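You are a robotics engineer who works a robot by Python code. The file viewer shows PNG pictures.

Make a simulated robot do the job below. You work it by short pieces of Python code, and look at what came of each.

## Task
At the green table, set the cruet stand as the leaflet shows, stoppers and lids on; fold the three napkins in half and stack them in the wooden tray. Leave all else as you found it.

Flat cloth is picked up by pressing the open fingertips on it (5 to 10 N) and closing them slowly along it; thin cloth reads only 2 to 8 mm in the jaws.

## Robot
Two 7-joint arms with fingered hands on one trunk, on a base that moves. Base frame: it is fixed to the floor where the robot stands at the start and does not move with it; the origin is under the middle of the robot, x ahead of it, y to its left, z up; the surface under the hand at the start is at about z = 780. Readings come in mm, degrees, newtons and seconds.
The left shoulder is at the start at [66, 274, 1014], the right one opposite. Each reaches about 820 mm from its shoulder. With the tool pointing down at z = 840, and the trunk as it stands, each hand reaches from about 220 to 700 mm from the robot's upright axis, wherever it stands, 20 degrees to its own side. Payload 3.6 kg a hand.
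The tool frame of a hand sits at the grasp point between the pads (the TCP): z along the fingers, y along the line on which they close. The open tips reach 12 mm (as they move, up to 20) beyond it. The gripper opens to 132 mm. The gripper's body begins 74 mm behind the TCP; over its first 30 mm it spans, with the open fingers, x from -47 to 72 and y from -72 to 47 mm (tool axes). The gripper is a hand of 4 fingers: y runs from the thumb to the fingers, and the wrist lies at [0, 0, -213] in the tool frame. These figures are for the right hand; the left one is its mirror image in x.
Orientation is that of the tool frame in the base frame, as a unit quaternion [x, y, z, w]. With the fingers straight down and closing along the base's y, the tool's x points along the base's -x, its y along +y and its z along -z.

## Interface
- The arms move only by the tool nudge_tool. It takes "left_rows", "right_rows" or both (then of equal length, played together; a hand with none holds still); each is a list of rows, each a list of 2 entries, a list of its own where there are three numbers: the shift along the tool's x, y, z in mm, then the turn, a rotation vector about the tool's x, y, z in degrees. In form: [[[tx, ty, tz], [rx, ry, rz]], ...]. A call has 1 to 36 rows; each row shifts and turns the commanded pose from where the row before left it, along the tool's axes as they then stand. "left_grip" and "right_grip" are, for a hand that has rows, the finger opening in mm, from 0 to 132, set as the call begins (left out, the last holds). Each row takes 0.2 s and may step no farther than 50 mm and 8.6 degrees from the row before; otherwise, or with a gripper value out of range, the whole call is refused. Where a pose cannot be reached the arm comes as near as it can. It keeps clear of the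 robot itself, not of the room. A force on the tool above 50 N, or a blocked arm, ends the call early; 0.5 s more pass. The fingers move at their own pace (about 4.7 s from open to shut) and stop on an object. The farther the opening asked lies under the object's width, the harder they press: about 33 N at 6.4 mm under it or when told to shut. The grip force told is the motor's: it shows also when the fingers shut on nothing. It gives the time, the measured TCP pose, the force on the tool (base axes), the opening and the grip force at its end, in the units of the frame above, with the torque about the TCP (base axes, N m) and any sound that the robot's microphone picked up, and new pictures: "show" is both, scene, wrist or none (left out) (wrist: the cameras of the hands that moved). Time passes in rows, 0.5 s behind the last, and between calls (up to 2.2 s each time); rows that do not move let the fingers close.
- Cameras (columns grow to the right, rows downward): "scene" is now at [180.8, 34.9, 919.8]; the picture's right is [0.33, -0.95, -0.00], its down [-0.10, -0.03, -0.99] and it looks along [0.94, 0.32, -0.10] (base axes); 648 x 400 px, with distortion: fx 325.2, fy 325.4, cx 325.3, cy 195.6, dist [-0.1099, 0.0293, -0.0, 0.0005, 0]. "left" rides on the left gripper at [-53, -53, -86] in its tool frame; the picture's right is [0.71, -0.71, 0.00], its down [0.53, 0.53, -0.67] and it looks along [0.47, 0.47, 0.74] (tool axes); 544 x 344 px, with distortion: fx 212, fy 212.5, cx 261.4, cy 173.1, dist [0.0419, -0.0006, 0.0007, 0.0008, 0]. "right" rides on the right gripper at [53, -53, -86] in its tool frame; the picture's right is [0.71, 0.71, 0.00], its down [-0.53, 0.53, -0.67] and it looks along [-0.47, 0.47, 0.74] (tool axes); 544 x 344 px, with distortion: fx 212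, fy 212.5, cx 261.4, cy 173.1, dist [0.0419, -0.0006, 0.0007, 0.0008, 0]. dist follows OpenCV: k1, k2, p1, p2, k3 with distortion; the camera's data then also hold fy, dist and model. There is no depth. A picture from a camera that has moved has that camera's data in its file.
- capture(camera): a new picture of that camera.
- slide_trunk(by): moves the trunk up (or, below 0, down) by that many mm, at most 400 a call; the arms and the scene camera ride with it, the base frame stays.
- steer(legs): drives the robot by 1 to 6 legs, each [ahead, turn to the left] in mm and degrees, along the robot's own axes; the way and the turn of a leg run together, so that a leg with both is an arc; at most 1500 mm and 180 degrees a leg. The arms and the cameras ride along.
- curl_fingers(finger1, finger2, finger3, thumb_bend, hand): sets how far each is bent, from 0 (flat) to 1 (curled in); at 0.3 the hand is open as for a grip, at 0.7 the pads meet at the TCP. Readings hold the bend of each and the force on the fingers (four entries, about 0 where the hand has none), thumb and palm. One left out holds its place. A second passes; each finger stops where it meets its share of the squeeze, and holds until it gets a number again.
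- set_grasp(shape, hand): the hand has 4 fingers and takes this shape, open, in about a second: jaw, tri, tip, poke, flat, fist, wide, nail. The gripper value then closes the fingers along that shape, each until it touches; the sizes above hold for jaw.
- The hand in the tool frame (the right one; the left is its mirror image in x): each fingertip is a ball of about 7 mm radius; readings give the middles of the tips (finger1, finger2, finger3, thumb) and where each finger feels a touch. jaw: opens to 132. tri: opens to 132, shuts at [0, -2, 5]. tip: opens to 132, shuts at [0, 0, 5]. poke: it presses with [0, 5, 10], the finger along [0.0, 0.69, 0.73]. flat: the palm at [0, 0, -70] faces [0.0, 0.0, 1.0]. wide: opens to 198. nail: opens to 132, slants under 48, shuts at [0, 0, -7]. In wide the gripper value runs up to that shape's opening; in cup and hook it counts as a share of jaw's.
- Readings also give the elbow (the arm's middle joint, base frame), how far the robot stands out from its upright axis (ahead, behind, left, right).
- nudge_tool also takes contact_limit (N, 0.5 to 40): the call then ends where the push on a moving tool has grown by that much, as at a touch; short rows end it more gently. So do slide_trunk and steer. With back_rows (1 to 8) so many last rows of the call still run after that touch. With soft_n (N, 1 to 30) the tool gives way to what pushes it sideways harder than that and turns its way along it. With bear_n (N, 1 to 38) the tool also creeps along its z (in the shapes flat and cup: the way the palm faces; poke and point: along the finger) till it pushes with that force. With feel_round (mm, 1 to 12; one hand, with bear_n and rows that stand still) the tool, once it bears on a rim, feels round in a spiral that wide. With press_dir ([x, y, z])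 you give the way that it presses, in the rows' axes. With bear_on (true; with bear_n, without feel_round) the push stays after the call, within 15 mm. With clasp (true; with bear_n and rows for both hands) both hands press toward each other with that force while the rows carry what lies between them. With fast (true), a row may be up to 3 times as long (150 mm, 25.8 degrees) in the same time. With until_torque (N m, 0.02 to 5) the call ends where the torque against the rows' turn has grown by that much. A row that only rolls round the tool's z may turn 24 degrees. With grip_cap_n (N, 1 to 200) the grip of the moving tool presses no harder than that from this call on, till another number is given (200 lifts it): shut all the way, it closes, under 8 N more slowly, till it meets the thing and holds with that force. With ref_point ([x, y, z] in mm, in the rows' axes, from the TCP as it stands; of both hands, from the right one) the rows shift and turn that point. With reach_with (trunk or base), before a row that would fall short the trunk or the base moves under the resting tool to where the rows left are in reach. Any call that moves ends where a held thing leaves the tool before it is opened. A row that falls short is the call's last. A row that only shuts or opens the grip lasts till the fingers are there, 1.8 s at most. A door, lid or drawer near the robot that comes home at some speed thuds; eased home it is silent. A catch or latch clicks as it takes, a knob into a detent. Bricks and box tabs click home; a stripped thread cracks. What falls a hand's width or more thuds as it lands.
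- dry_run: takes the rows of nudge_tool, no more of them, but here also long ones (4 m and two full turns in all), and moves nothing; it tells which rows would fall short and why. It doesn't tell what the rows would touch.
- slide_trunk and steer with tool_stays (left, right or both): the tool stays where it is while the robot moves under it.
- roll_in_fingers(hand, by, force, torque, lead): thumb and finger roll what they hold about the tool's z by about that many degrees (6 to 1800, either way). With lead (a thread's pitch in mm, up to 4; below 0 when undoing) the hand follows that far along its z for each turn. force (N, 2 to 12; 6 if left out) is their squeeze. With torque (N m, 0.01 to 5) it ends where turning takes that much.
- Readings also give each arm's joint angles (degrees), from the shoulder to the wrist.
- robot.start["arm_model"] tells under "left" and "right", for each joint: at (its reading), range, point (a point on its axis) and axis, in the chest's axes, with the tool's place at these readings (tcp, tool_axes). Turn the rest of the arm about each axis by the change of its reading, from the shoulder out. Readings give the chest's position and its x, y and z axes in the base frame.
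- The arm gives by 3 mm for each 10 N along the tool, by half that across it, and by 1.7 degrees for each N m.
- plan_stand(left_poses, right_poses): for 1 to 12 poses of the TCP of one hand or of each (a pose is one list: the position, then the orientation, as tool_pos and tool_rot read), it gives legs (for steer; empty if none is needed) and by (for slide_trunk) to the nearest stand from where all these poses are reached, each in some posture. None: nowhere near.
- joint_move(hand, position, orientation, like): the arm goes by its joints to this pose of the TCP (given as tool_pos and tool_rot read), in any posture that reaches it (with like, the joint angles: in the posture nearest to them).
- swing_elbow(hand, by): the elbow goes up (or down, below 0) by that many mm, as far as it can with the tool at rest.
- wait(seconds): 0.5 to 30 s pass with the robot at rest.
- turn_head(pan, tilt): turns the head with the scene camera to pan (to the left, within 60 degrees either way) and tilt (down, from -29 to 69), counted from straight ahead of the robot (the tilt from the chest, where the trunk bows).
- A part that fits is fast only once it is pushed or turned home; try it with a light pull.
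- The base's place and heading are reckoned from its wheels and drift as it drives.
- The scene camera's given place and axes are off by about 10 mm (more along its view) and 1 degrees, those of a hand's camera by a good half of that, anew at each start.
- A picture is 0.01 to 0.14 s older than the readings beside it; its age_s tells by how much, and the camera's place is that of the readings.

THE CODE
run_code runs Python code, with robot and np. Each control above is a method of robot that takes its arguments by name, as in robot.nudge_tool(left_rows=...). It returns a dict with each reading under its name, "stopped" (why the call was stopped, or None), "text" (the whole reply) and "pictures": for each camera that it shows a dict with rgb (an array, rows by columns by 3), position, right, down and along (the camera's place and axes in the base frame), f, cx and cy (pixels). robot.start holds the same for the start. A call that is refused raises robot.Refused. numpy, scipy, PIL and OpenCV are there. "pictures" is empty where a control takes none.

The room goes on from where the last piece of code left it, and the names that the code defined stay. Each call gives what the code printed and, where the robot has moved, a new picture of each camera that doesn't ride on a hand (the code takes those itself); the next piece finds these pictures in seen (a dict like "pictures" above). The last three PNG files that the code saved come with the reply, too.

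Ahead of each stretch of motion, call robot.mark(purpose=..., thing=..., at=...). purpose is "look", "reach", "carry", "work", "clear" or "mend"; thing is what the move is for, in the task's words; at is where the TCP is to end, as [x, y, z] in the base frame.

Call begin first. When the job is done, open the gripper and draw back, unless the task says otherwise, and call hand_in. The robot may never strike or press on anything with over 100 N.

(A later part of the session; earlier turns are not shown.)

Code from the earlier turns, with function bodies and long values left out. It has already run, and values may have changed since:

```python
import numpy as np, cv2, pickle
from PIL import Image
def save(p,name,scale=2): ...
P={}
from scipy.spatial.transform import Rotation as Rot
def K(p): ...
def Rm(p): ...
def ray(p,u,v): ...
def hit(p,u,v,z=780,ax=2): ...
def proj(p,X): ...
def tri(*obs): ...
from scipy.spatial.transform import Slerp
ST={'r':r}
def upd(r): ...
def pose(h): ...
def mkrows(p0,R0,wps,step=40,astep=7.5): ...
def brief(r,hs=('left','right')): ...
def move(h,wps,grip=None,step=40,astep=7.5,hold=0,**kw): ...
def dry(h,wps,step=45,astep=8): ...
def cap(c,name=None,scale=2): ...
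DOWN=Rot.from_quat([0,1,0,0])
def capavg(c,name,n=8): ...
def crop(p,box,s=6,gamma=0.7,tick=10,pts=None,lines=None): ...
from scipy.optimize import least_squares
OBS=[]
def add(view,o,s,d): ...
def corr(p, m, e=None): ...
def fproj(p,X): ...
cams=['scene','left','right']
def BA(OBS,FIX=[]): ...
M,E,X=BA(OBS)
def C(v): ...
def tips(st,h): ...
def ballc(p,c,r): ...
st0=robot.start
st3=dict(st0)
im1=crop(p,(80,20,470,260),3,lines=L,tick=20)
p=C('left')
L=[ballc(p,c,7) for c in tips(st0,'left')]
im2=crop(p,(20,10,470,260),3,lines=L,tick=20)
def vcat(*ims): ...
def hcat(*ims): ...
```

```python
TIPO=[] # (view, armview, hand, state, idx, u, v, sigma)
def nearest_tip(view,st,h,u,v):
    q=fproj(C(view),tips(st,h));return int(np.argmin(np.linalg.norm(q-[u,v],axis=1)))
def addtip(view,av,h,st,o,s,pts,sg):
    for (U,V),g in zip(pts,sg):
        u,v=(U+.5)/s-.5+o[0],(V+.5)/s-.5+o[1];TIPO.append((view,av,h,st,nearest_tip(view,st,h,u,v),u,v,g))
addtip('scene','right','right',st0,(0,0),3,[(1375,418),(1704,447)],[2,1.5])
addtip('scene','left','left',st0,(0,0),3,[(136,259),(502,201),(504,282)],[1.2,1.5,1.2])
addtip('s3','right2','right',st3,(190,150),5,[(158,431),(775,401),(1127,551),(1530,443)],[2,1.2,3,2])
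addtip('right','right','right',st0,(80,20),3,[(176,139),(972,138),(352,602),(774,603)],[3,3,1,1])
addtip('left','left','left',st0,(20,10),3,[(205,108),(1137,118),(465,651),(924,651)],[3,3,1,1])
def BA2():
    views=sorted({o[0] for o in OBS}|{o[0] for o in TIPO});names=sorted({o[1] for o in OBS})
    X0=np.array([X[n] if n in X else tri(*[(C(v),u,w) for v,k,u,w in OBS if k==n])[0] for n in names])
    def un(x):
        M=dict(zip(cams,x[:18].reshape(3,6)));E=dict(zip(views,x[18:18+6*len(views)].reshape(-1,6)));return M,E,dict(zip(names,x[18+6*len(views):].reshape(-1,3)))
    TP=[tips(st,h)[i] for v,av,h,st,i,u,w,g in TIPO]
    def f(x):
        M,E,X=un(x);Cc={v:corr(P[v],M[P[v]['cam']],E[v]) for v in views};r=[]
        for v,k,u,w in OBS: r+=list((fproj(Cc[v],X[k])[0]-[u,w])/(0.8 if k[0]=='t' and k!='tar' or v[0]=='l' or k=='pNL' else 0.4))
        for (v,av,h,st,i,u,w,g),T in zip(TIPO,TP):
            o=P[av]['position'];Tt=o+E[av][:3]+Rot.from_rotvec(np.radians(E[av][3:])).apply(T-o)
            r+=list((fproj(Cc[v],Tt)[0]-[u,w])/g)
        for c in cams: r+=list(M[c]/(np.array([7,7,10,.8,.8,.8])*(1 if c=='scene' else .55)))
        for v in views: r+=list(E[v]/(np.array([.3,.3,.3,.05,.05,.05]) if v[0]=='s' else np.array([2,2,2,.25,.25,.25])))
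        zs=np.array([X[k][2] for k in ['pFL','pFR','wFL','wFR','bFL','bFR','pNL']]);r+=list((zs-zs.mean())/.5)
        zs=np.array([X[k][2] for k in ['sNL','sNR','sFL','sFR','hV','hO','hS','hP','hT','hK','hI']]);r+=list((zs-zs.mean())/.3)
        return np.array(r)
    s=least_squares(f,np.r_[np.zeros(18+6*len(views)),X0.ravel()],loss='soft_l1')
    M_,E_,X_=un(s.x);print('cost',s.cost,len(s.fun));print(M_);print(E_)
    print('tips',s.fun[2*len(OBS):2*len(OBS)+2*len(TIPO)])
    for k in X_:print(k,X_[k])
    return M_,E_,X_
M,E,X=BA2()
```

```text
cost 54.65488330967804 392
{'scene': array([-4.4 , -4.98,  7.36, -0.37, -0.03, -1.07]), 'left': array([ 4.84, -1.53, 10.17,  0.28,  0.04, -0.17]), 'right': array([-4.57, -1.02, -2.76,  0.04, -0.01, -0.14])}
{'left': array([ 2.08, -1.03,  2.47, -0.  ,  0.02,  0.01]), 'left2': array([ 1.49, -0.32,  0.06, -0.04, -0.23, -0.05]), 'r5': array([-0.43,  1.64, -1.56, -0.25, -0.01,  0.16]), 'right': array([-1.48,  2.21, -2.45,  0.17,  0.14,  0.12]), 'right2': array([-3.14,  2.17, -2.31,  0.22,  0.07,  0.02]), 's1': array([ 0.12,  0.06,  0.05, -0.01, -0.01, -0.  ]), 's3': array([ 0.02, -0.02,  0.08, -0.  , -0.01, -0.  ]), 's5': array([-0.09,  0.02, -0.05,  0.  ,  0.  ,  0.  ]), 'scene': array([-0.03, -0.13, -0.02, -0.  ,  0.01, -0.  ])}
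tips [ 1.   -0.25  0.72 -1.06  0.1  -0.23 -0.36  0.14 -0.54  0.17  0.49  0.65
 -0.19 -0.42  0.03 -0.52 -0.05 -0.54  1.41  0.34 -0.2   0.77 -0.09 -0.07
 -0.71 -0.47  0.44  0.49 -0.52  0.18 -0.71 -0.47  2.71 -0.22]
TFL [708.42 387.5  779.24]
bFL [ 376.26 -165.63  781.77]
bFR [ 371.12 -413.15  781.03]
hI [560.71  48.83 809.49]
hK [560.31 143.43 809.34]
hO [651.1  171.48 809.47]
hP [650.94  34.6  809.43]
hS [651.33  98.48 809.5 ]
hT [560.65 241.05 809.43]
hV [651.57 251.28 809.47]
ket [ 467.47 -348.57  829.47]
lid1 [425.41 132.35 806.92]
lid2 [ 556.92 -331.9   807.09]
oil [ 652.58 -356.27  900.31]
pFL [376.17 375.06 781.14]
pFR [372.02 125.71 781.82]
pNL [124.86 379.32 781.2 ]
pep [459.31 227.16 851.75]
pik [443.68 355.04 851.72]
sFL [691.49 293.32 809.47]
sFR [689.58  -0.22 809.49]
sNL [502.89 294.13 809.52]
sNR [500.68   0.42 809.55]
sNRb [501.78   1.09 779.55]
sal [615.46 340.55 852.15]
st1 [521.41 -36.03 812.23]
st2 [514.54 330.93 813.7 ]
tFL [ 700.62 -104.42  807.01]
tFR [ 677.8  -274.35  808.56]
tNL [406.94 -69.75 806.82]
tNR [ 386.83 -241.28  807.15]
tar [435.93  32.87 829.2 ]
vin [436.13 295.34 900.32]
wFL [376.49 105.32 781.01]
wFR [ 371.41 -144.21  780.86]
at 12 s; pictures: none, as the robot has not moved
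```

```python
from scipy.ndimage import map_coordinates, gaussian_filter
def gimg(p):
    if '_g' not in p: p['_g']=gaussian_filter(np.sqrt(p['rgb'].astype(float)),(0.5,0.5,0))
    return p['_g']
def edges(p,uv,n,w=2.5):
    g=gimg(p);t=np.arange(-w,w+.01,.125)
    def S(o):
        q=uv[:,None,:]+n[:,None,:]*(t[None,:,None]+o)
        return np.stack([map_coordinates(g[...,c],[q[...,1],q[...,0]],order=1,mode='nearest') for c in range(3)],-1)
    G=np.linalg.norm(S(.6)-S(-.6),axis=-1)
    i=np.argmax(G*np.exp(-.5*(t/(1.2*w))**2),1);st=G[np.arange(len(i)),i]
    W=np.clip(G-.6*st[:,None],0,None)*(np.abs(t[None]-t[i][:,None])<1.3)
    off=(W*t).sum(1)/(W.sum(1)+1e-9)
    H,Wd=g.shape[:2]
    ok=(i>0)&(i<len(t)-1)&(st>.35)&(uv[:,0]>2)&(uv[:,0]<Wd-3)&(uv[:,1]>2)&(uv[:,1]<H-3)
    return uv+n*off[:,None],ok,st
def circ(c,r,n=40,a0=0,a1=2*np.pi):
    t=np.linspace(a0,a1,n,endpoint=(a1-a0<6.2));return np.array(c,float)+r*np.c_[np.cos(t),np.sin(t),0*t],np.c_[-np.sin(t),np.cos(t),0*t]
def seg(a,b,n=12):
    a,b=np.array(a,float),np.array(b,float);t=(np.arange(n)+.5)/n;return a+np.outer(t,b-a),np.tile((b-a)/np.linalg.norm(b-a),(n,1))
def sil(p,c,prof,n=6):
    # side outlines of an upright round body; prof=[(z0,r0,z1,r1)]
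    d=np.array(c[:2])-p['position'][:2];D=np.linalg.norm(d);d/=D;e=np.array([-d[1],d[0]]);out=[]
    for z0,r0,z1,r1 in prof:
        k=(r1-r0)/(z1-z0);s=np.clip((r0+k*(p['position'][2]-z0))/D,-.99,.99)
        for sg in(1,-1):
            u=-d*s+sg*e*np.sqrt(1-s*s)
            out.append(seg([*(c[:2]+r0*u),z0],[*(c[:2]+r1*u),z1],n))
    return out
def nearc(p,c,r,half=70,n=14,far=False):
    d=p['position'][:2]-np.array(c[:2]);a=np.arctan2(d[1],d[0])+(np.pi if far else 0);return circ(c,r,n,a-np.radians(half),a+np.radians(half))
def cat(L): return np.vstack([l[0] for l in L]),np.vstack([l[1] for l in L])
def fit(fn,x0,ws=(3,2,1.5),prior=None,verbose=True):
    # fn(x)-> list of (cam, pts, tangents)
    x=np.array(x0,float)
    for w in ws:
        T=[]
        for p,Xs,Ts in fn(x):
            uv=fproj(p,Xs);d=fproj(p,Xs+.2*Ts)-uv;d/=np.linalg.norm(d,axis=1)[:,None]+1e-12;n=np.c_[-d[:,1],d[:,0]]
            e,ok,st=edges(p,uv,n,w)
            if 'mask' in p:
                iu=np.clip(np.round(uv).astype(int),0,[p['mask'].shape[1]-1,p['mask'].shape[0]-1]);ok&=~p['mask'][iu[:,1],iu[:,0]]
            T.append((e,n,ok))
        def f(x):
            r=[(((fproj(p,Xs)-e)*n).sum(1))[ok] for (p,Xs,Ts),(e,n,ok) in zip(fn(x),T)]
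            if prior is not None:r.append(.3*(x-np.array(x0))/prior)
            return np.concatenate(r)
        s=least_squares(f,x,loss='cauchy',f_scale=.35);x=s.x
    if verbose:print('fit',x,'n',len(s.fun),'med',np.median(np.abs(s.fun)).round(2))
    return x
CV={v:C(v) for v in ['s5','scene','s1','right','right2','r5']}
ZS=809.5;ZT=779.5
H={}
for k,r0,vs in [('hV',26,['s5','scene','right','right2']),('hO',26,['s5','scene','right','right2']),('hS',20,['s5','scene','right2']),('hP',20,['s5','scene','right2']),('hT',31,['s5','right','right2']),('hK',31,['s5','scene','right','right2']),('hI',16,['s5','scene','right','right2'])]:
    print(k,end=' ');H[k]=fit(lambda x:[(CV[v],*circ([x[0],x[1],ZS],x[2])) for v in vs],[*X[k][:2],r0])
for k in('hT','hK'):
    print(k,'floor',end=' ');fit(lambda x:[(CV[v],*nearc(CV[v],[*H[k][:2],x[0]],H[k][2],50,far=True)) for v in ['s5','right2']],[789])
O={}
def bottle(x,p):
    c=x[:2];rb,rn,z1,z2,zt=x[2:]
    return cat(sil(p,c,[(ZT+15,rb,z1-3,rb),(z1,rb,z2,rn),(z2+1,rn,zt-1,rn)])+[nearc(p,[*c,ZT],rb,50),nearc(p,[*c,zt],rn,80,far=True)])
O['vin']=fit(lambda x:[(CV[v],*bottle(x,CV[v])) for v in['s5','scene']],[436,295,24,15,862,885,900])
O['oil']=fit(lambda x:[(CV[v],*bottle(x,CV[v])) for v in['s5','s1','r5']],[652.6,-356,24,15,862,885,900])
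def shaker(x,p):
    c=x[:2];rb,rn,z1,zt=x[2:]
    return cat(sil(p,c,[(ZT+15,rb,z1-3,rb)],10)+[nearc(p,[*c,ZT],rb,60),nearc(p,[*c,zt],rn,70,far=True),nearc(p,[*c,z1],rb,60)])
O['pep']=fit(lambda x:[(CV[v],*shaker(x,CV[v])) for v in['s5','scene','right2']],[459.3,227,18,11,840,851.5])
O['sal']=fit(lambda x:[(CV[v],*shaker(x,CV[v])) for v in['s5','scene','right2']],[615.5,340.5,18,11,840,851.5])
def cyl(x,p):
    c=x[:2];rb,zt=x[2:]
    return cat(sil(p,c,[(ZT+5,rb,zt-3,rb)],10)+[nearc(p,[*c,ZT],rb,60),nearc(p,[*c,zt],rb,90,20,far=True)])
O['pik']=fit(lambda x:[(CV[v],*cyl(x,CV[v])) for v in['s5','scene']],[443.7,355,14,851.5])
O['tar']=fit(lambda x:[(CV[v],*cyl(x,CV[v])) for v in['s5','scene','right','right2']],[436,33,30,829.5])
O['ket']=fit(lambda x:[(CV[v],*cyl(x,CV[v])) for v in['s5','s1','r5']],[467.5,-348.6,30,829.5])
def lid(x,p):
    c=x[:2];rd,zd,rk,zk=x[2:]
    return cat(sil(p,c,[(zd+2,rk,zk-1,rk)],4)+[nearc(p,[*c,zd],rd,110,24,far=True),nearc(p,[*c,zd],rd,50,8),nearc(p,[*c,zk],rk,90,12,far=True),nearc(p,[*c,zd],rk,60,8)])
O['lid1']=fit(lambda x:[(CV[v],*lid(x,CV[v])) for v in['s5','scene','right','right2']],[425.4,132.3,30,791,9,807])
O['lid2']=fit(lambda x:[(CV[v],*lid(x,CV[v])) for v in['s5','s1','r5']],[557,-332,30,791,9,807])
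O['st1']=fit(lambda x:[(CV[v],*lid(x,CV[v])) for v in['s5','scene','s1','right']],[521.4,-36,16,795,9,812.5])
def show(p,L,box,s):
    return crop(p,box,s,pts=None,lines=[np.vstack([q-[.15,0],q+[.15,0]]) for q in fproj(p,np.vstack(L))])
p=CV['scene'];show(p,[bottle(O['vin'],p)[0],shaker(O['pep'],p)[0],shaker(O['sal'],p)[0],cyl(O['pik'],p)[0],cyl(O['tar'],p)[0],lid(O['lid1'],p)[0],lid(O['st1'],p)[0]],(110,170,540,380),4).save('a.png')
p=CV['s5'];show(p,[bottle(O['vin'],p)[0],shaker(O['pep'],p)[0],shaker(O['sal'],p)[0],cyl(O['pik'],p)[0],cyl(O['tar'],p)[0],lid(O['lid1'],p)[0],lid(O['st1'],p)[0]]+[circ([*h[:2],ZS],h[2])[0] for h in H.values()],(40,40,380,210),5).save('b.png')
```

```text
hV fit [652.43 251.59  26.5 ] n 160 med 0.14
hO fit [651.89 171.65  26.67] n 160 med 0.12
hS fit [651.34  98.64  19.83] n 120 med 0.1
hP fit [651.43  34.82  19.63] n 120 med 0.14
hT fit [562.11 241.81  31.75] n 120 med 0.09
hK fit [561.44 143.92  31.77] n 159 med 0.1
hI fit [561.03  49.04  15.79] n 160 med 0.12
hT floor fit [788.86] n 28 med 0.09
hK floor fit [788.41] n 28 med 0.13
fit [438.36 298.04  26.02  16.13 855.65 881.32 898.08] n 125 med 0.31
fit [ 655.63 -358.55   24.94   15.69  856.21  881.87  898.  ] n 182 med 0.25
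fit [460.67 229.42  18.36   9.98 840.66 852.03] n 177 med 0.29
fit [616.23 341.05  17.39  12.89 841.08 851.53] n 162 med 0.2
fit [445.2  358.83  13.6  850.9 ] n 93 med 0.26
fit [438.37  33.31  29.82 826.05] n 189 med 0.49
fit [ 469.21 -349.57   29.41  827.81] n 158 med 0.4
fit [425.79 132.87  31.81 790.29   9.39 807.32] n 236 med 0.16
fit [ 557.51 -332.32   31.9   790.79    9.26  807.83] n 173 med 0.2
fit [521.38 -36.08  17.23 795.81   9.57 812.43] n 221 med 0.2
at 12 s; pictures: a.png, b.png
```

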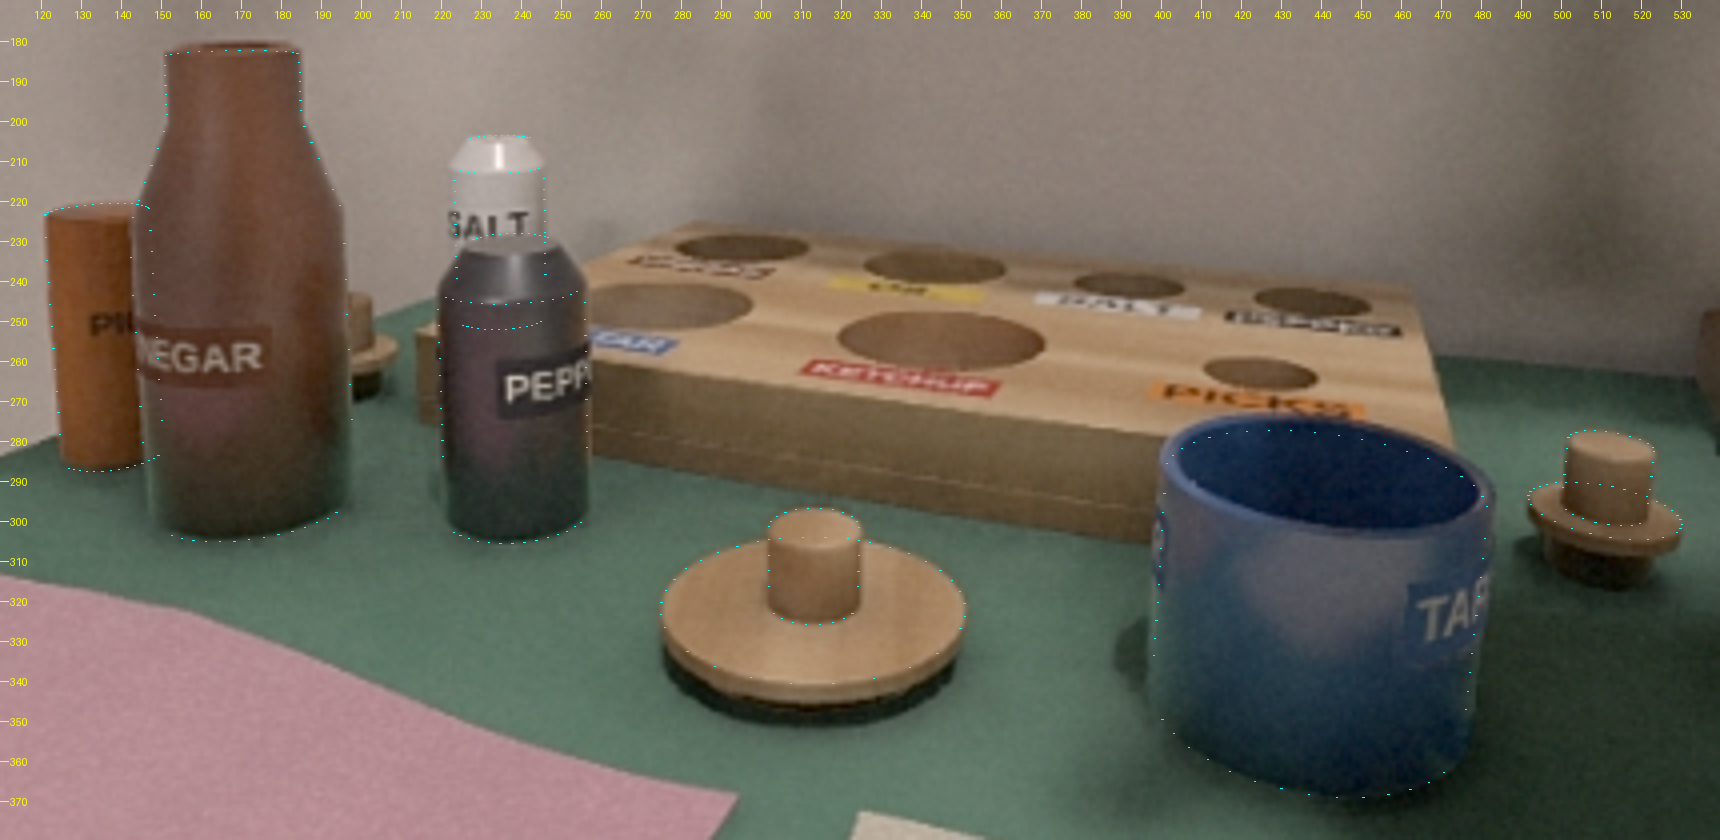

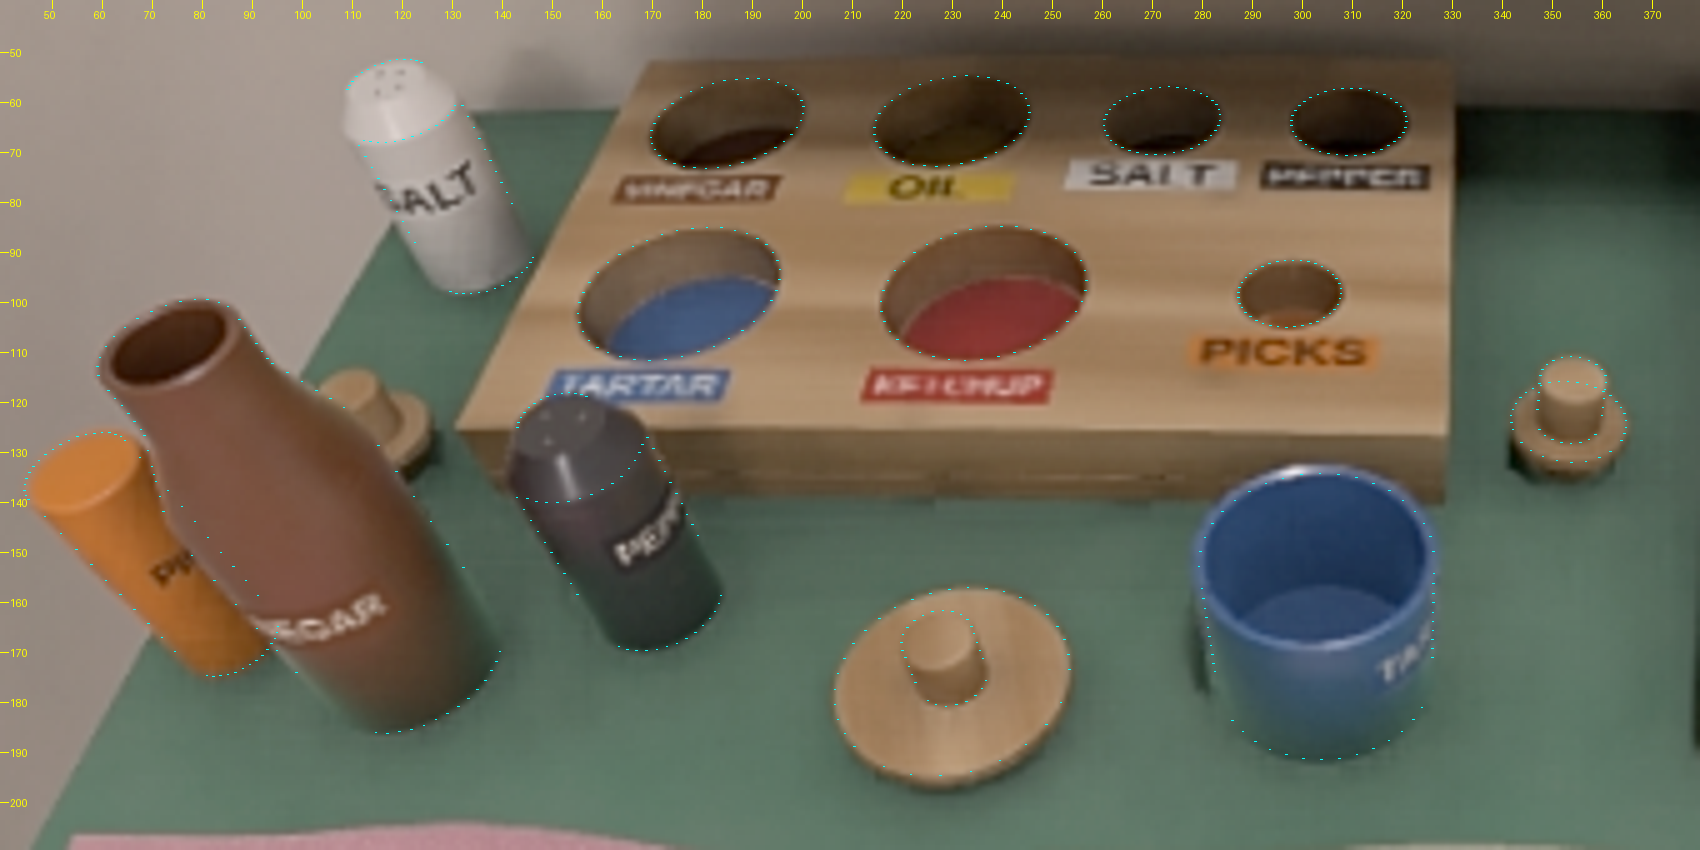

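```python
AM=robot.start['arm_model']
def fk(h,q,chest=None):
    m=AM[h];R=np.eye(3);t=np.zeros(3);pts=[]
    for i in range(7):
        a=np.array(m['axis'][i]);a=a/np.linalg.norm(a);p=np.array(m['point'][i])
        pts.append(R@p+t)
        Ri=Rot.from_rotvec(a*np.radians(q[i]-m['at'][i])).as_matrix()
        t=R@(p-Ri@p)+t;R=R@Ri
    pts.append(R@np.array(m['tcp'])+t);Rt=R@np.array(m['tool_axes']).T
    cp,ca=chest if chest is not None else (ST['r']['chest position'],ST['r']['chest axes'])
    A=np.array(ca).T
    return np.array(pts)@A.T+np.array(cp),A@Rt
for h in('left','right'):
    pts,Rt=fk(h,ST['r'][h+'_joint angles']);print(pts[[1,3,5,7]],Rot.from_matrix(Rt).as_quat(),ST['r'][h+'_tool_pos'],ST['r'][h+'_elbow'])
    pts,Rt=fk(h,st0[h+'_joint angles'],(st0['chest position'],st0['chest axes']));print(pts[[1,3,5,7]],st0[h+'_tool_pos'])
def ori(theta,phi,roll):
    # tilt theta from straight down toward azimuth phi; roll about tool z (0: tool y horizontal, to the left of phi)
    return Rot.from_euler('z',phi,degrees=True)*Rot.from_euler('y',-theta,degrees=True)*DOWN*Rot.from_euler('z',roll,degrees=True)
CH0=(st0['chest position'],st0['chest axes'])
def iks(h,p,R,chest=None,n=40,seed=0):
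    rg=np.array(AM[h]['range']);rng=np.random.default_rng(seed);out=[]
    def f(q):
        pts,Rt=fk(h,q,chest);return np.r_[pts[7]-p,200*(R.inv()*Rot.from_matrix(Rt)).as_rotvec()]
    for i in range(n):
        q0=rg[:,0]+(rg[:,1]-rg[:,0])*rng.uniform(.1,.9,7)
        s=least_squares(f,q0,bounds=(rg[:,0],rg[:,1]),max_nfev=40)
        if s.cost<.5: out.append(s.x)
    return out
camL=np.array([-53,-53,-86.]);camR=np.array([53,-53,-86.])
for roll in(-135,-45,45,135):
    print(roll,'camR',ori(70,0,roll).apply(camR),'camL',ori(20,0,roll).apply(camL))
```

```text
[[  40.41  276.98 1307.93]
 [ 220.18  520.36 1389.38]
 [ 363.44  296.74 1504.64]
 [ 361.49  296.54 1291.71]] [-0.  1. -0. -0.] [362.5, 296.6, 1290.2] [220.9, 520.0, 1388.9]
[[  66.41  273.7  1014.08]
 [ 194.23  525.25 1150.37]
 [ 363.73  296.82 1204.27]
 [ 361.81  296.46  991.34]] [362.8, 296.8, 990.1]
[[  39.24 -278.85 1302.68]
 [  65.92 -574.55 1402.87]
 [ 296.92 -400.41 1414.88]
 [ 297.33 -399.64 1202.01]] [0. 1. 0. 0.] [298.6, -399.7, 1200.7] [66.0, -573.9, 1403.0]
[[  67.62 -274.6  1010.5 ]
 [ 360.55 -326.79 1108.76]
 [ 352.01  -41.73 1158.66]
 [ 353.12  -42.76  945.79]] [354.0, -42.9, 943.9]
-135 camR [-55.18  -0.    99.85] camL [-29.41  74.95  80.81]
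-45 camR [-80.81 -74.95  29.41] camL [ 41.02   0.   106.45]
45 camR [-106.45   -0.    -41.02] camL [-29.41 -74.95  80.81]
135 camR [-80.81  74.95  29.41] camL [-99.85  -0.    55.18]
at 12 s; pictures: none, as the robot has not moved
```

```python
np.set_printoptions(precision=1,suppress=True,linewidth=160)
def lst(h,p,R,chest=CH0,n=14):
    S=iks(h,np.array(p,float),R,chest,n)
    S=sorted(S,key=lambda q:(np.sign(q[5]),fk(h,q,chest)[0][3][2]))
    for q in S: pts,_=fk(h,q,chest);print('  ',q,'elb',pts[3],'wr',pts[5])
print('pick');lst('right',[653,-357,858],ori(68,0,-135))
print('place');lst('right',[652,172,868],ori(68,35,-135))
```

```text
pick
   [  42.8   61.2  -28.6  106.4   21.8  -53.6 -171.5] elb [ 225.6 -524.   882.9] wr [ 455.6 -357.   937.7]
   [  87.7   78.5  -94.5  107.7   11.7  -42.2 -124.3] elb [ 249.9 -527.7 1049. ] wr [ 455.6 -357.   937.7]
   [  35.5   25.7    6.   105.9 -163.9   66.9  -34. ] elb [ 233.  -397.7  757.2] wr [ 455.6 -357.   937.8]
   [  35.2   35.5   -2.1  105.9 -161.3   63.7  -22.9] elb [ 227.7 -441.   780.2] wr [ 455.6 -357.   937.8]
   [  45.6   64.7  -34.   106.6 -158.5   52.    13.7] elb [ 226.9 -531.   902.4] wr [ 455.6 -357.   937.8]
   [  45.6   64.7  -34.1  106.6 -158.4   51.9   13.7] elb [ 226.9 -531.1  902.7] wr [ 455.6 -357.   937.8]
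   [  71.8   77.5  -73.3  107.6 -163.9   44.5   42.5] elb [ 241.  -538.4 1007.2] wr [ 455.6 -357.   937.8]
place
   [ 66.1 -23.   -4.4  61.7  -5.  -49.1 137.8] elb [ 276.4 -105.7  842.9] wr [490.3  58.8 947.7]
   [  84.8    6.1  -60.1   62.8   20.6  -43.5 -170.9] elb [ 362.2 -200.1  928.1] wr [490.3  58.8 947.7]
   [  99.4   10.9  -85.5   63.1   27.8  -36.3 -146.2] elb [ 372.1 -200.1 1001.1] wr [490.3  58.8 947.7]
   [ 101.4   11.   -88.9   63.1   28.4  -35.2 -142.7] elb [ 371.6 -197.7 1010.5] wr [490.3  58.8 947.7]
   [ 118.7    6.5 -118.7   62.8   28.   -25.2 -106.9] elb [ 348.6 -155.2 1081.7] wr [490.3  58.8 947.7]
   [  79.1    1.9  -49.    62.5 -163.8   46.    -1.5] elb [ 350.3 -189.8  898.9] wr [490.3  58.8 947.8]
   [  79.2    2.   -49.2   62.6 -163.7   45.9   -1.3] elb [ 350.6 -190.1  899.5] wr [490.3  58.8 947.8]
   [  79.5    2.3  -49.9   62.6 -163.4   45.8   -0.6] elb [ 351.4 -190.9  901.1] wr [490.3  58.8 947.8]
   [  87.6    7.6  -65.2   62.9 -157.6   42.2   13.9] elb [ 366.2 -202.7  942.4] wr [490.3  58.8 947.8]
at 12 s; pictures: none, as the robot has not moved
```

```python
robot.mark(purpose="reach",thing="oil bottle",at=[300,-400,930])
r=upd(robot.turn_head(pan=8,tilt=12))
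r=upd(robot.slide_trunk(by=-270));brief(r);print(r['chest position'],r['chest axes'],r['head pan, tilt'],r['robot x, y, heading'])
p=capavg('scene','s6');save(p,'a.png',2);print(p['position'])
Rp=ori(68,0,-135);oil=np.array([653.5,-357,858.])
pre=oil-Rp.apply([0,0,90])
dry('right',[(pre-Rp.apply([0,0,40])+[0,0,15],Rp),(pre,Rp),(oil,Rp),([620,-350,908],Rp),([620,-100,908],ori(68,18,-135)),([652,172,900],ori(68,35,-135))],step=150,astep=25)
```

```text
t 17.5 stopped None
left [362.7, 297.1, 1021.1] [-0.003, 1.0, -0.001, -0.004] F [0.0, 0.1, -0.1] T [-0.01, 0.0, 0.0] open 131.8 g 0.1 ff [0.0, 0.0, 0.0, 0.0, 0.1, 0.0] q [85.2, 77.0, -37.4, 117.0, -63.0, 115.3, -21.6] elb [243.0, 523.9, 1101.0]
right [298.6, -399.8, 930.8] [0.002, 1.0, 0.001, 0.002] F [0.0, -0.1, -0.2] T [0.01, -0.01, 0.0] open 131.8 g 0.1 ff [0.0, 0.0, 0.0, 0.0, 0.0, 0.0] q [50.9, 116.1, -30.9, 132.7, 117.8, -85.4, -49.9] elb [59.9, -564.9, 1154.0]
[21.7, -0.1, 1018.3] [[0.995, -0.0001, -0.0995], [0.0001, 1.0, 0.0001], [0.0995, -0.0001, 0.995]] [8.0, 12.0] [3.5, 0.0, 0.0]
[185.7  15.  939.1]
13 every row is in reach
right fingertips at the last pose, as now bent (base frame): [[700.0, 145.0, 945.0], [668.0, 123.0, 850.0], [610.0, 206.0, 851.0], [641.0, 229.0, 946.0]]
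at 18 s; pictures: scene, a.png
```

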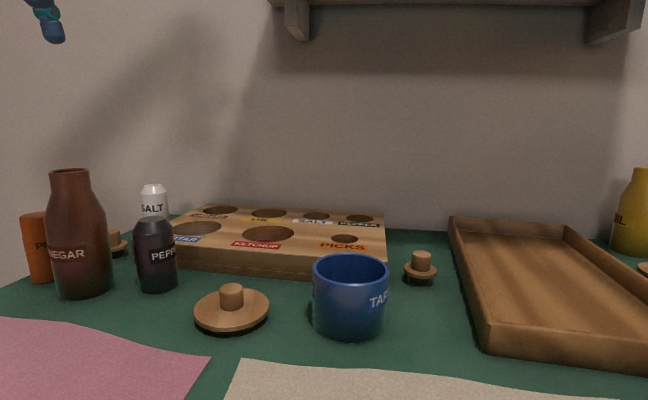

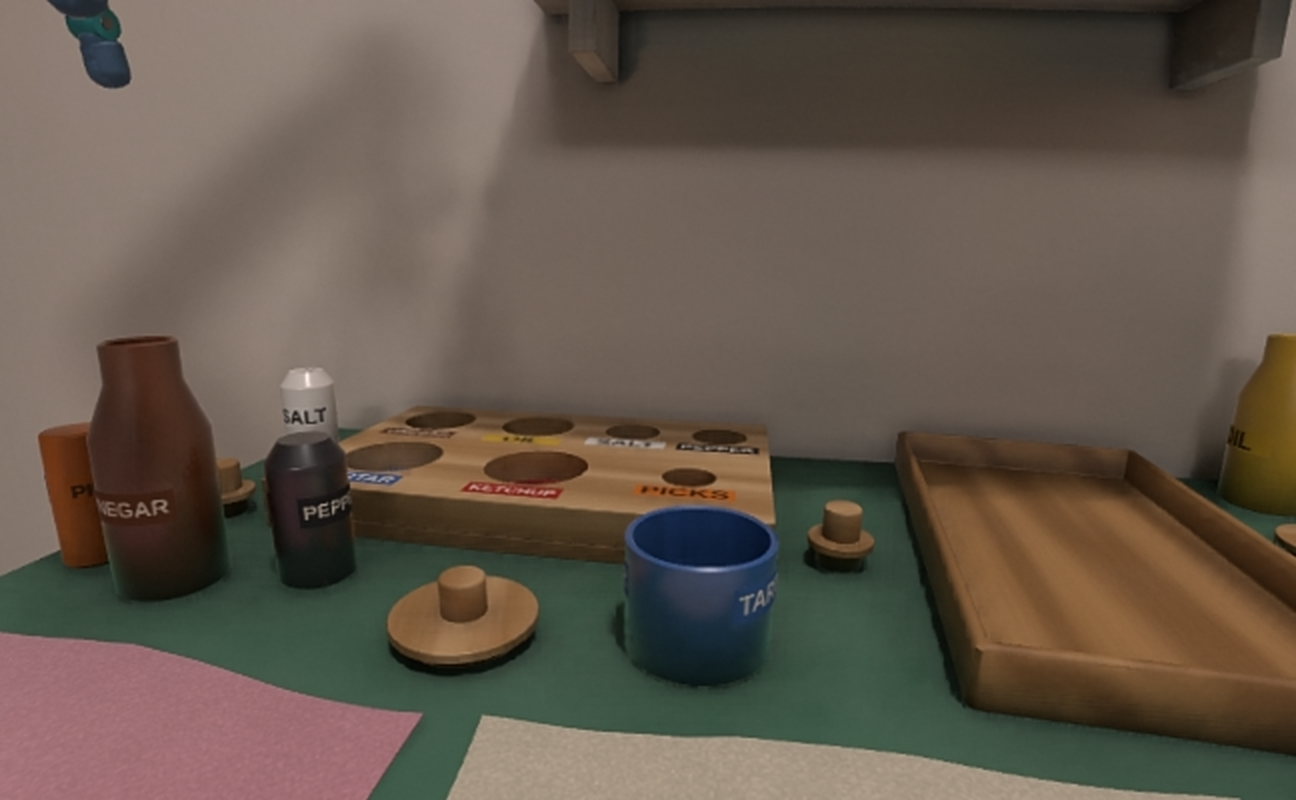

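```python
p=C('s6')
print('bracketL',[hit(p,u/2,v/2,1071) for u,v in((583,51),(605,52),(597,81),(618,81))],'R',[hit(p,u/2,v/2,1071) for u,v in((1250,57),(1281,57),(1172,90),(1190,90))])
def path(p0,R0,ctrl,R1,n,rfrac=(0,1)):
    # smooth Bezier through control points, even speed with eased ends; the turn runs along
    cp=np.array([p0]+list(ctrl),float);t=np.linspace(0,1,200);Q=cp[None].repeat(200,0)
    while Q.shape[1]>1:Q=Q[:,:-1]*(1-t)[:,None,None]+Q[:,1:]*t[:,None,None]
    Q=Q[:,0];s=np.r_[0,np.cumsum(np.linalg.norm(np.diff(Q,axis=0),axis=1))];s/=s[-1]+1e-12
    u=np.arange(1,n+1)/n;e=.65*u+.35*(3*u*u-2*u**3)
    sl=Slerp([0,1],Rot.concatenate([R0,R1]))
    return [(np.array([np.interp(x,s,Q[:,k]) for k in range(3)]),sl(np.clip((x-rfrac[0])/(rfrac[1]-rfrac[0]),0,1)),50) for x in e]
def go(h,ctrl,R1=None,grip=None,rfrac=(0,1),v=38,run=True,then=[],**kw):
    p0,R0=pose(h);R1=R0 if R1 is None else R1
    W=path(p0,R0,ctrl,R1,60,rfrac);L=np.linalg.norm(np.diff([p0]+[w[0] for w in W],axis=0),axis=1).sum()
    ang=np.degrees((R0.inv()*R1).magnitude())/(rfrac[1]-rfrac[0])
    n=int(max(2,np.ceil(L/v),np.ceil(ang/7.1)));W=path(p0,R0,ctrl,R1,n,rfrac)+list(then)
    if not run:
        print(len(W),robot.dry_run(**{h+'_rows':mkrows(p0,R0,W,50,8.55)})['text']);return W
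    return move(h,W,grip=grip,astep=8.55,**kw)
stand=oil-Rp.apply([0,0,105])+[0,0,8]
W=go('right',[[430,-375,965],stand],Rp,run=False)
robot.mark(purpose="reach",thing="oil bottle",at=list(stand))
go('right',[[430,-375,965],stand],Rp,grip=104)
p=capavg('right','r7',5);save(p,'a.png',3)
```

```text
bracketL [array([ 636.3,  132.5, 1071. ]), array([ 640.1,  118.5, 1071. ]), array([ 715.3,  141.1, 1071. ]), array([ 717. ,  124.8, 1071. ])] R [array([ 638.2, -283.2, 1071. ]), array([ 637.6, -300.6, 1071. ]), array([ 721.8, -288.5, 1071. ]), array([ 720.2, -300.5, 1071. ])]
21 every row is in reach
right fingertips at the last pose, as now bent (base frame): [[580.0, -407.0, 950.0], [542.0, -407.0, 855.0], [541.0, -306.0, 856.0], [580.0, -305.0, 950.0]]
t 22.8 stopped None
right [556.4, -356.9, 904.3] [0.768, -0.318, 0.513, -0.214] F [0.0, -0.3, -0.2] T [-0.01, -0.08, 0.04] open 101.8 g 0.1 ff [0.0, 0.0, 0.0, 0.0, 0.1, 0.1] q [59.6, 89.0, -62.4, 128.8, 15.8, -52.7, -135.6] elb [174.0, -570.0, 1053.0]
["right joints allow a turn about the tool's z of: [360.0, -40.0]"]
at 23 s; pictures: scene, a.png
```

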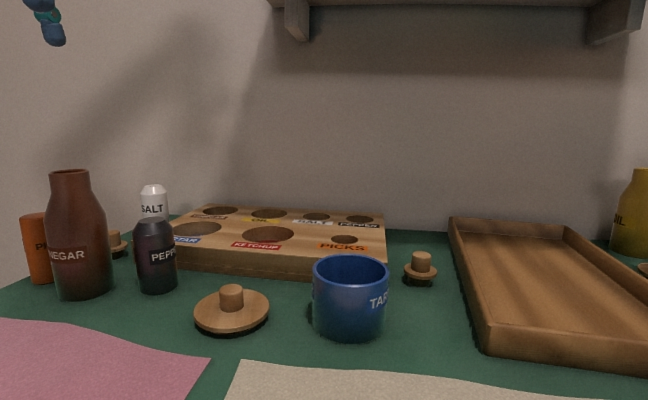

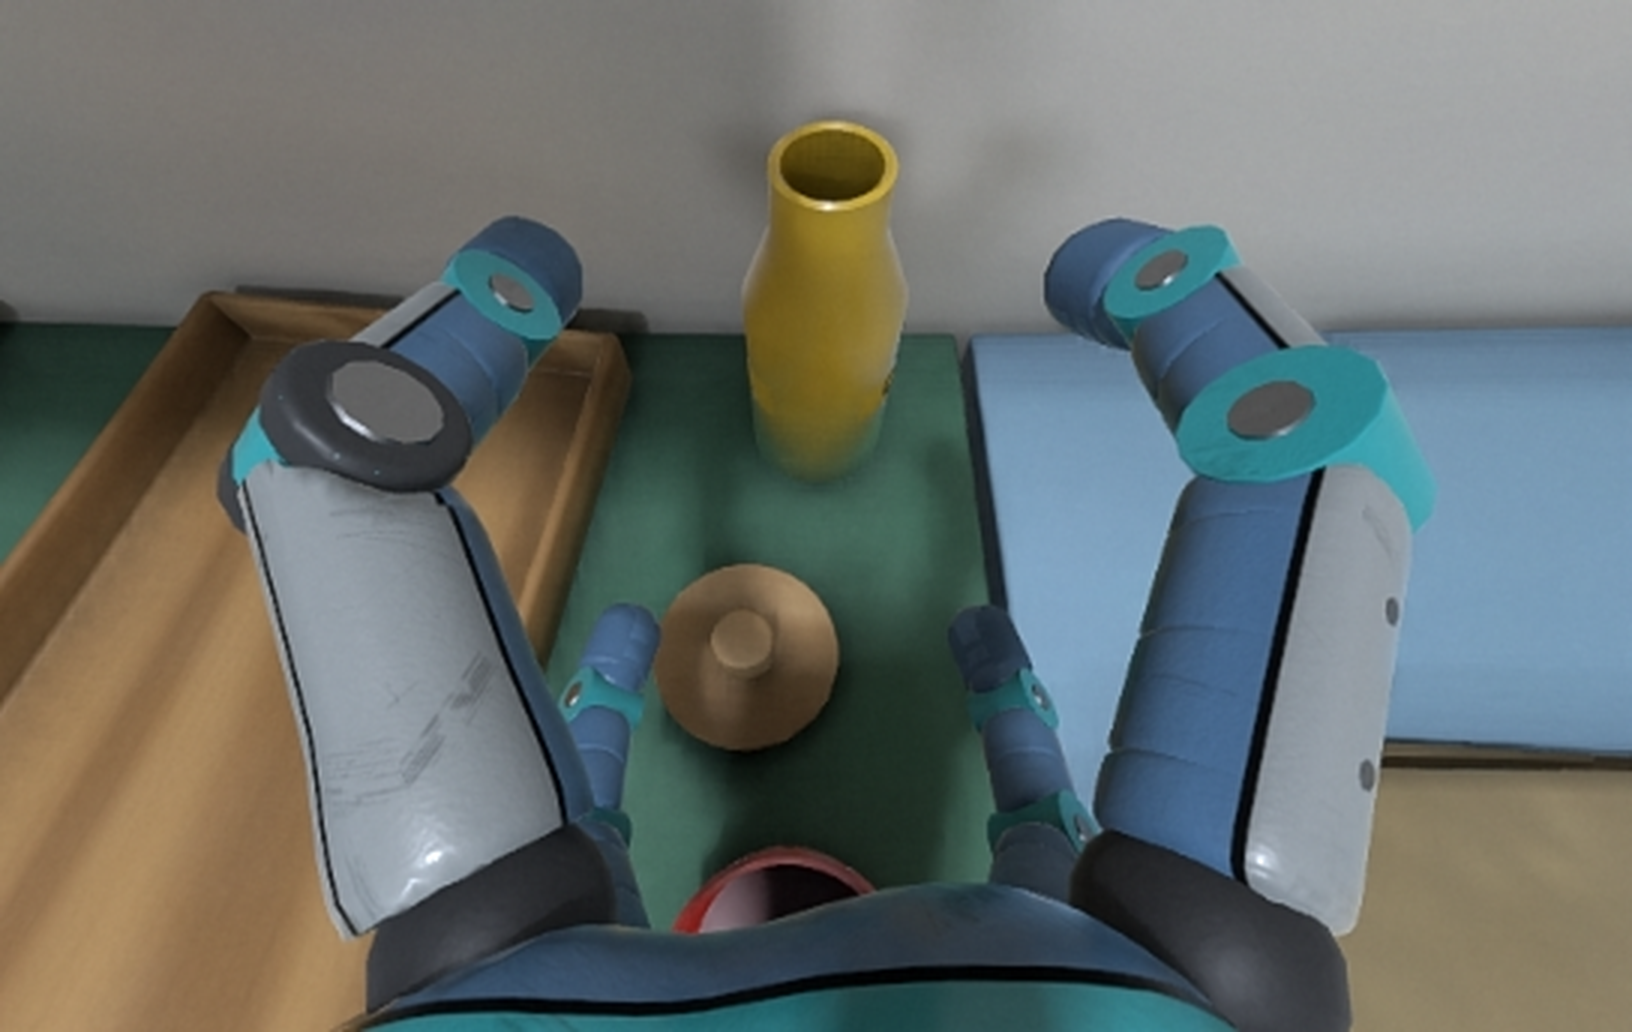

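```python
np.set_printoptions(precision=2,suppress=True,linewidth=160)
def bot2(c,zb,p,ri=12.7,rn=15.6):
    c=np.array(c)
    return cat(sil(p,c,[(zb+10,25,zb+74,25),(zb+78,24.6,zb+101,16.2),(zb+105,rn,zb+118,rn)])+[nearc(p,[*c,zb],25,50),nearc(p,[*c,zb+120],rn,80,far=True),circ([*c,zb+120],ri,24)])
p=C('r7')
x=fit(lambda x:[(p,*bot2(x[:2],x[2],p,x[3],x[4]))],[653.5,-359,780,12.7,15.6],ws=(5,3,2,1.5),prior=np.array([10,10,3,1,1]))
y=fit(lambda x:[(p,*lid(np.r_[x[:2],31.9,790.6+x[2],9.3,807.5+x[2]],p))],[557.5,-332,0],ws=(5,3,2,1.5),prior=np.array([10,10,3]))
show(p,[bot2(x[:2],x[2],p,x[3],x[4])[0],lid(np.r_[y[:2],31.9,790.6+y[2],9.3,807.5+y[2]],p)[0]],(180,30,360,260),5).save('a.png')
print(hit(p,954/3,335/3,780),hit(p,640/3,335/3,780))
```

```text
fit [ 656.33 -363.32  779.96   12.09   15.43] n 74 med 0.3
fit [ 555.94 -335.53    8.22] n 39 med 0.73
[ 709.24 -429.17  780.  ] [ 708.95 -284.65  780.  ]
at 23 s; pictures: a.png
```

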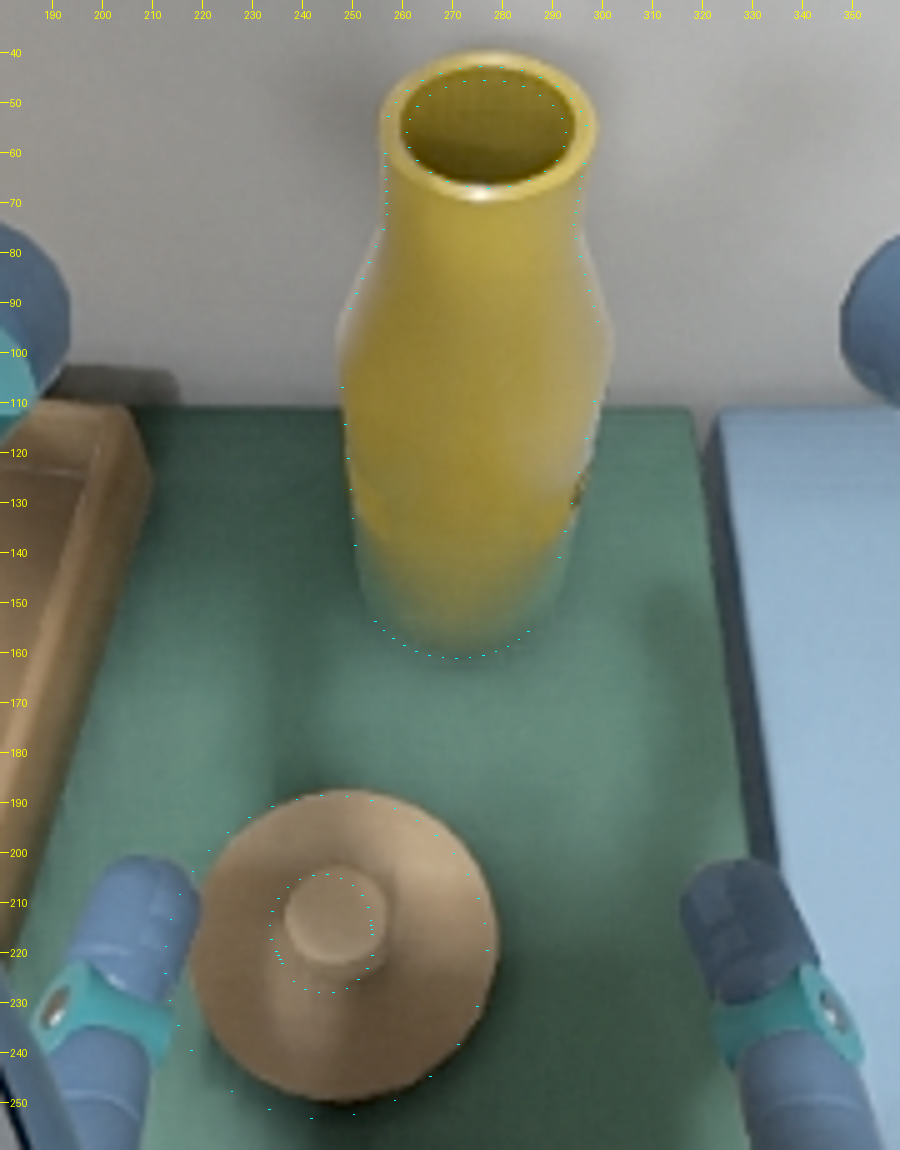

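```python
a=hit(p,277.3,54.9,899.5);b=hit(p,248.6,218.7,790.6);print(a,b)
x=fit(lambda x:[(p,*bot2(x[:2],x[2],p,x[3],x[4]))],[a[0],a[1],779.5,12.9,15.8],ws=(2,1.5),prior=np.array([10,10,3,1,1]))
y=fit(lambda x:[(p,*lid(np.r_[x[:2],31.9,790.6+x[2],9.3,807.5+x[2]],p))],[b[0],b[1],0],ws=(2,1.5),prior=np.array([10,10,3]))
show(p,[bot2(x[:2],x[2],p,x[3],x[4])[0],lid(np.r_[y[:2],31.9,790.6+y[2],9.3,807.5+y[2]],p)[0]],(180,30,360,260),5).save('a.png')
T=tips(ST['r'],'right');print(T);print(fproj(p,T))
```

```text
[ 658.4  -363.73  899.5 ] [ 557.94 -338.61  790.6 ]
fit [ 656.46 -363.28  781.26   13.23   15.54] n 79 med 0.18
fit [ 559.83 -337.93    0.93] n 61 med 0.17
[[ 576.75 -397.46  939.67]
 [ 545.52 -397.56  864.36]
 [ 545.63 -316.67  864.89]
 [ 576.59 -315.44  940.32]]
[[366.62  93.95]
 [327.26 211.6 ]
 [210.37 210.66]
 [176.91  93.03]]
at 23 s; pictures: a.png
```

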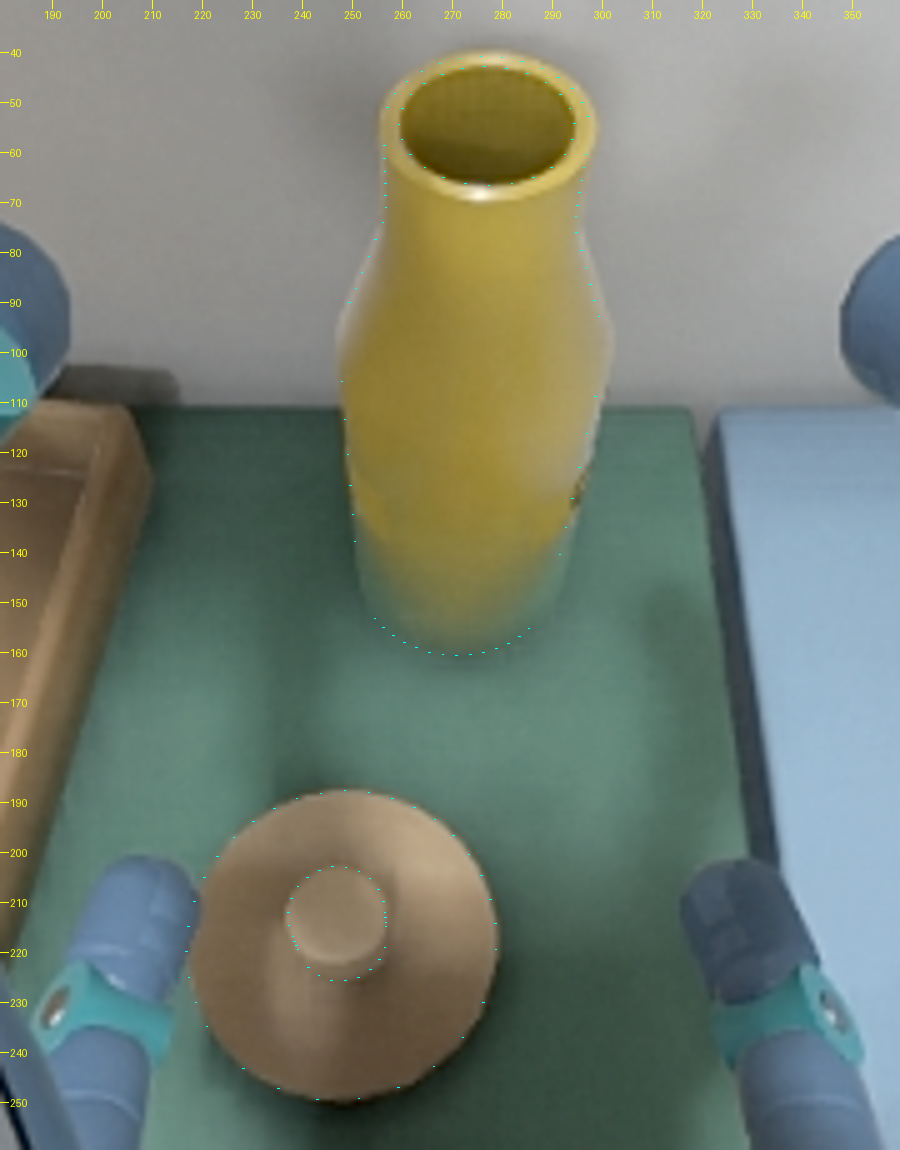

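```python
tgt=np.array([656.5,-363.3,859.5])-Rp.apply([0,0,5])
robot.mark(purpose="reach",thing="oil bottle",at=list(tgt))
go('right',[tgt-Rp.apply([0,0,55]),tgt],Rp,v=22)
p=capavg('right','r8',4);p=C('r8')
x=fit(lambda x:[(p,*bot2(x[:2],x[2],p,13.2,15.6))],[656.5,-363.3,781],ws=(4,2,1.5),prior=np.array([10,10,3]))
show(p,[bot2(x[:2],x[2],p,13.2,15.6)[0]],(0,0,544,344),3).save('a.png')
```

```text
t 24.3 stopped None
right [652.3, -362.9, 862.5] [0.766, -0.317, 0.516, -0.216] F [0.0, 0.2, -0.2] T [-0.04, -0.08, -0.02] open 101.8 g 0.0 ff [0.1, 0.1, 0.0, 0.0, 0.0, 0.0] q [61.8, 74.3, -65.6, 104.9, 13.4, -43.1, -140.6] elb [233.1, -540.1, 1007.1]
["right joints allow a turn about the tool's z of: [320.0, -90.0]"]
fit [ 656.75 -363.81  781.61] n 77 med 0.52
at 24 s; pictures: scene, a.png
```

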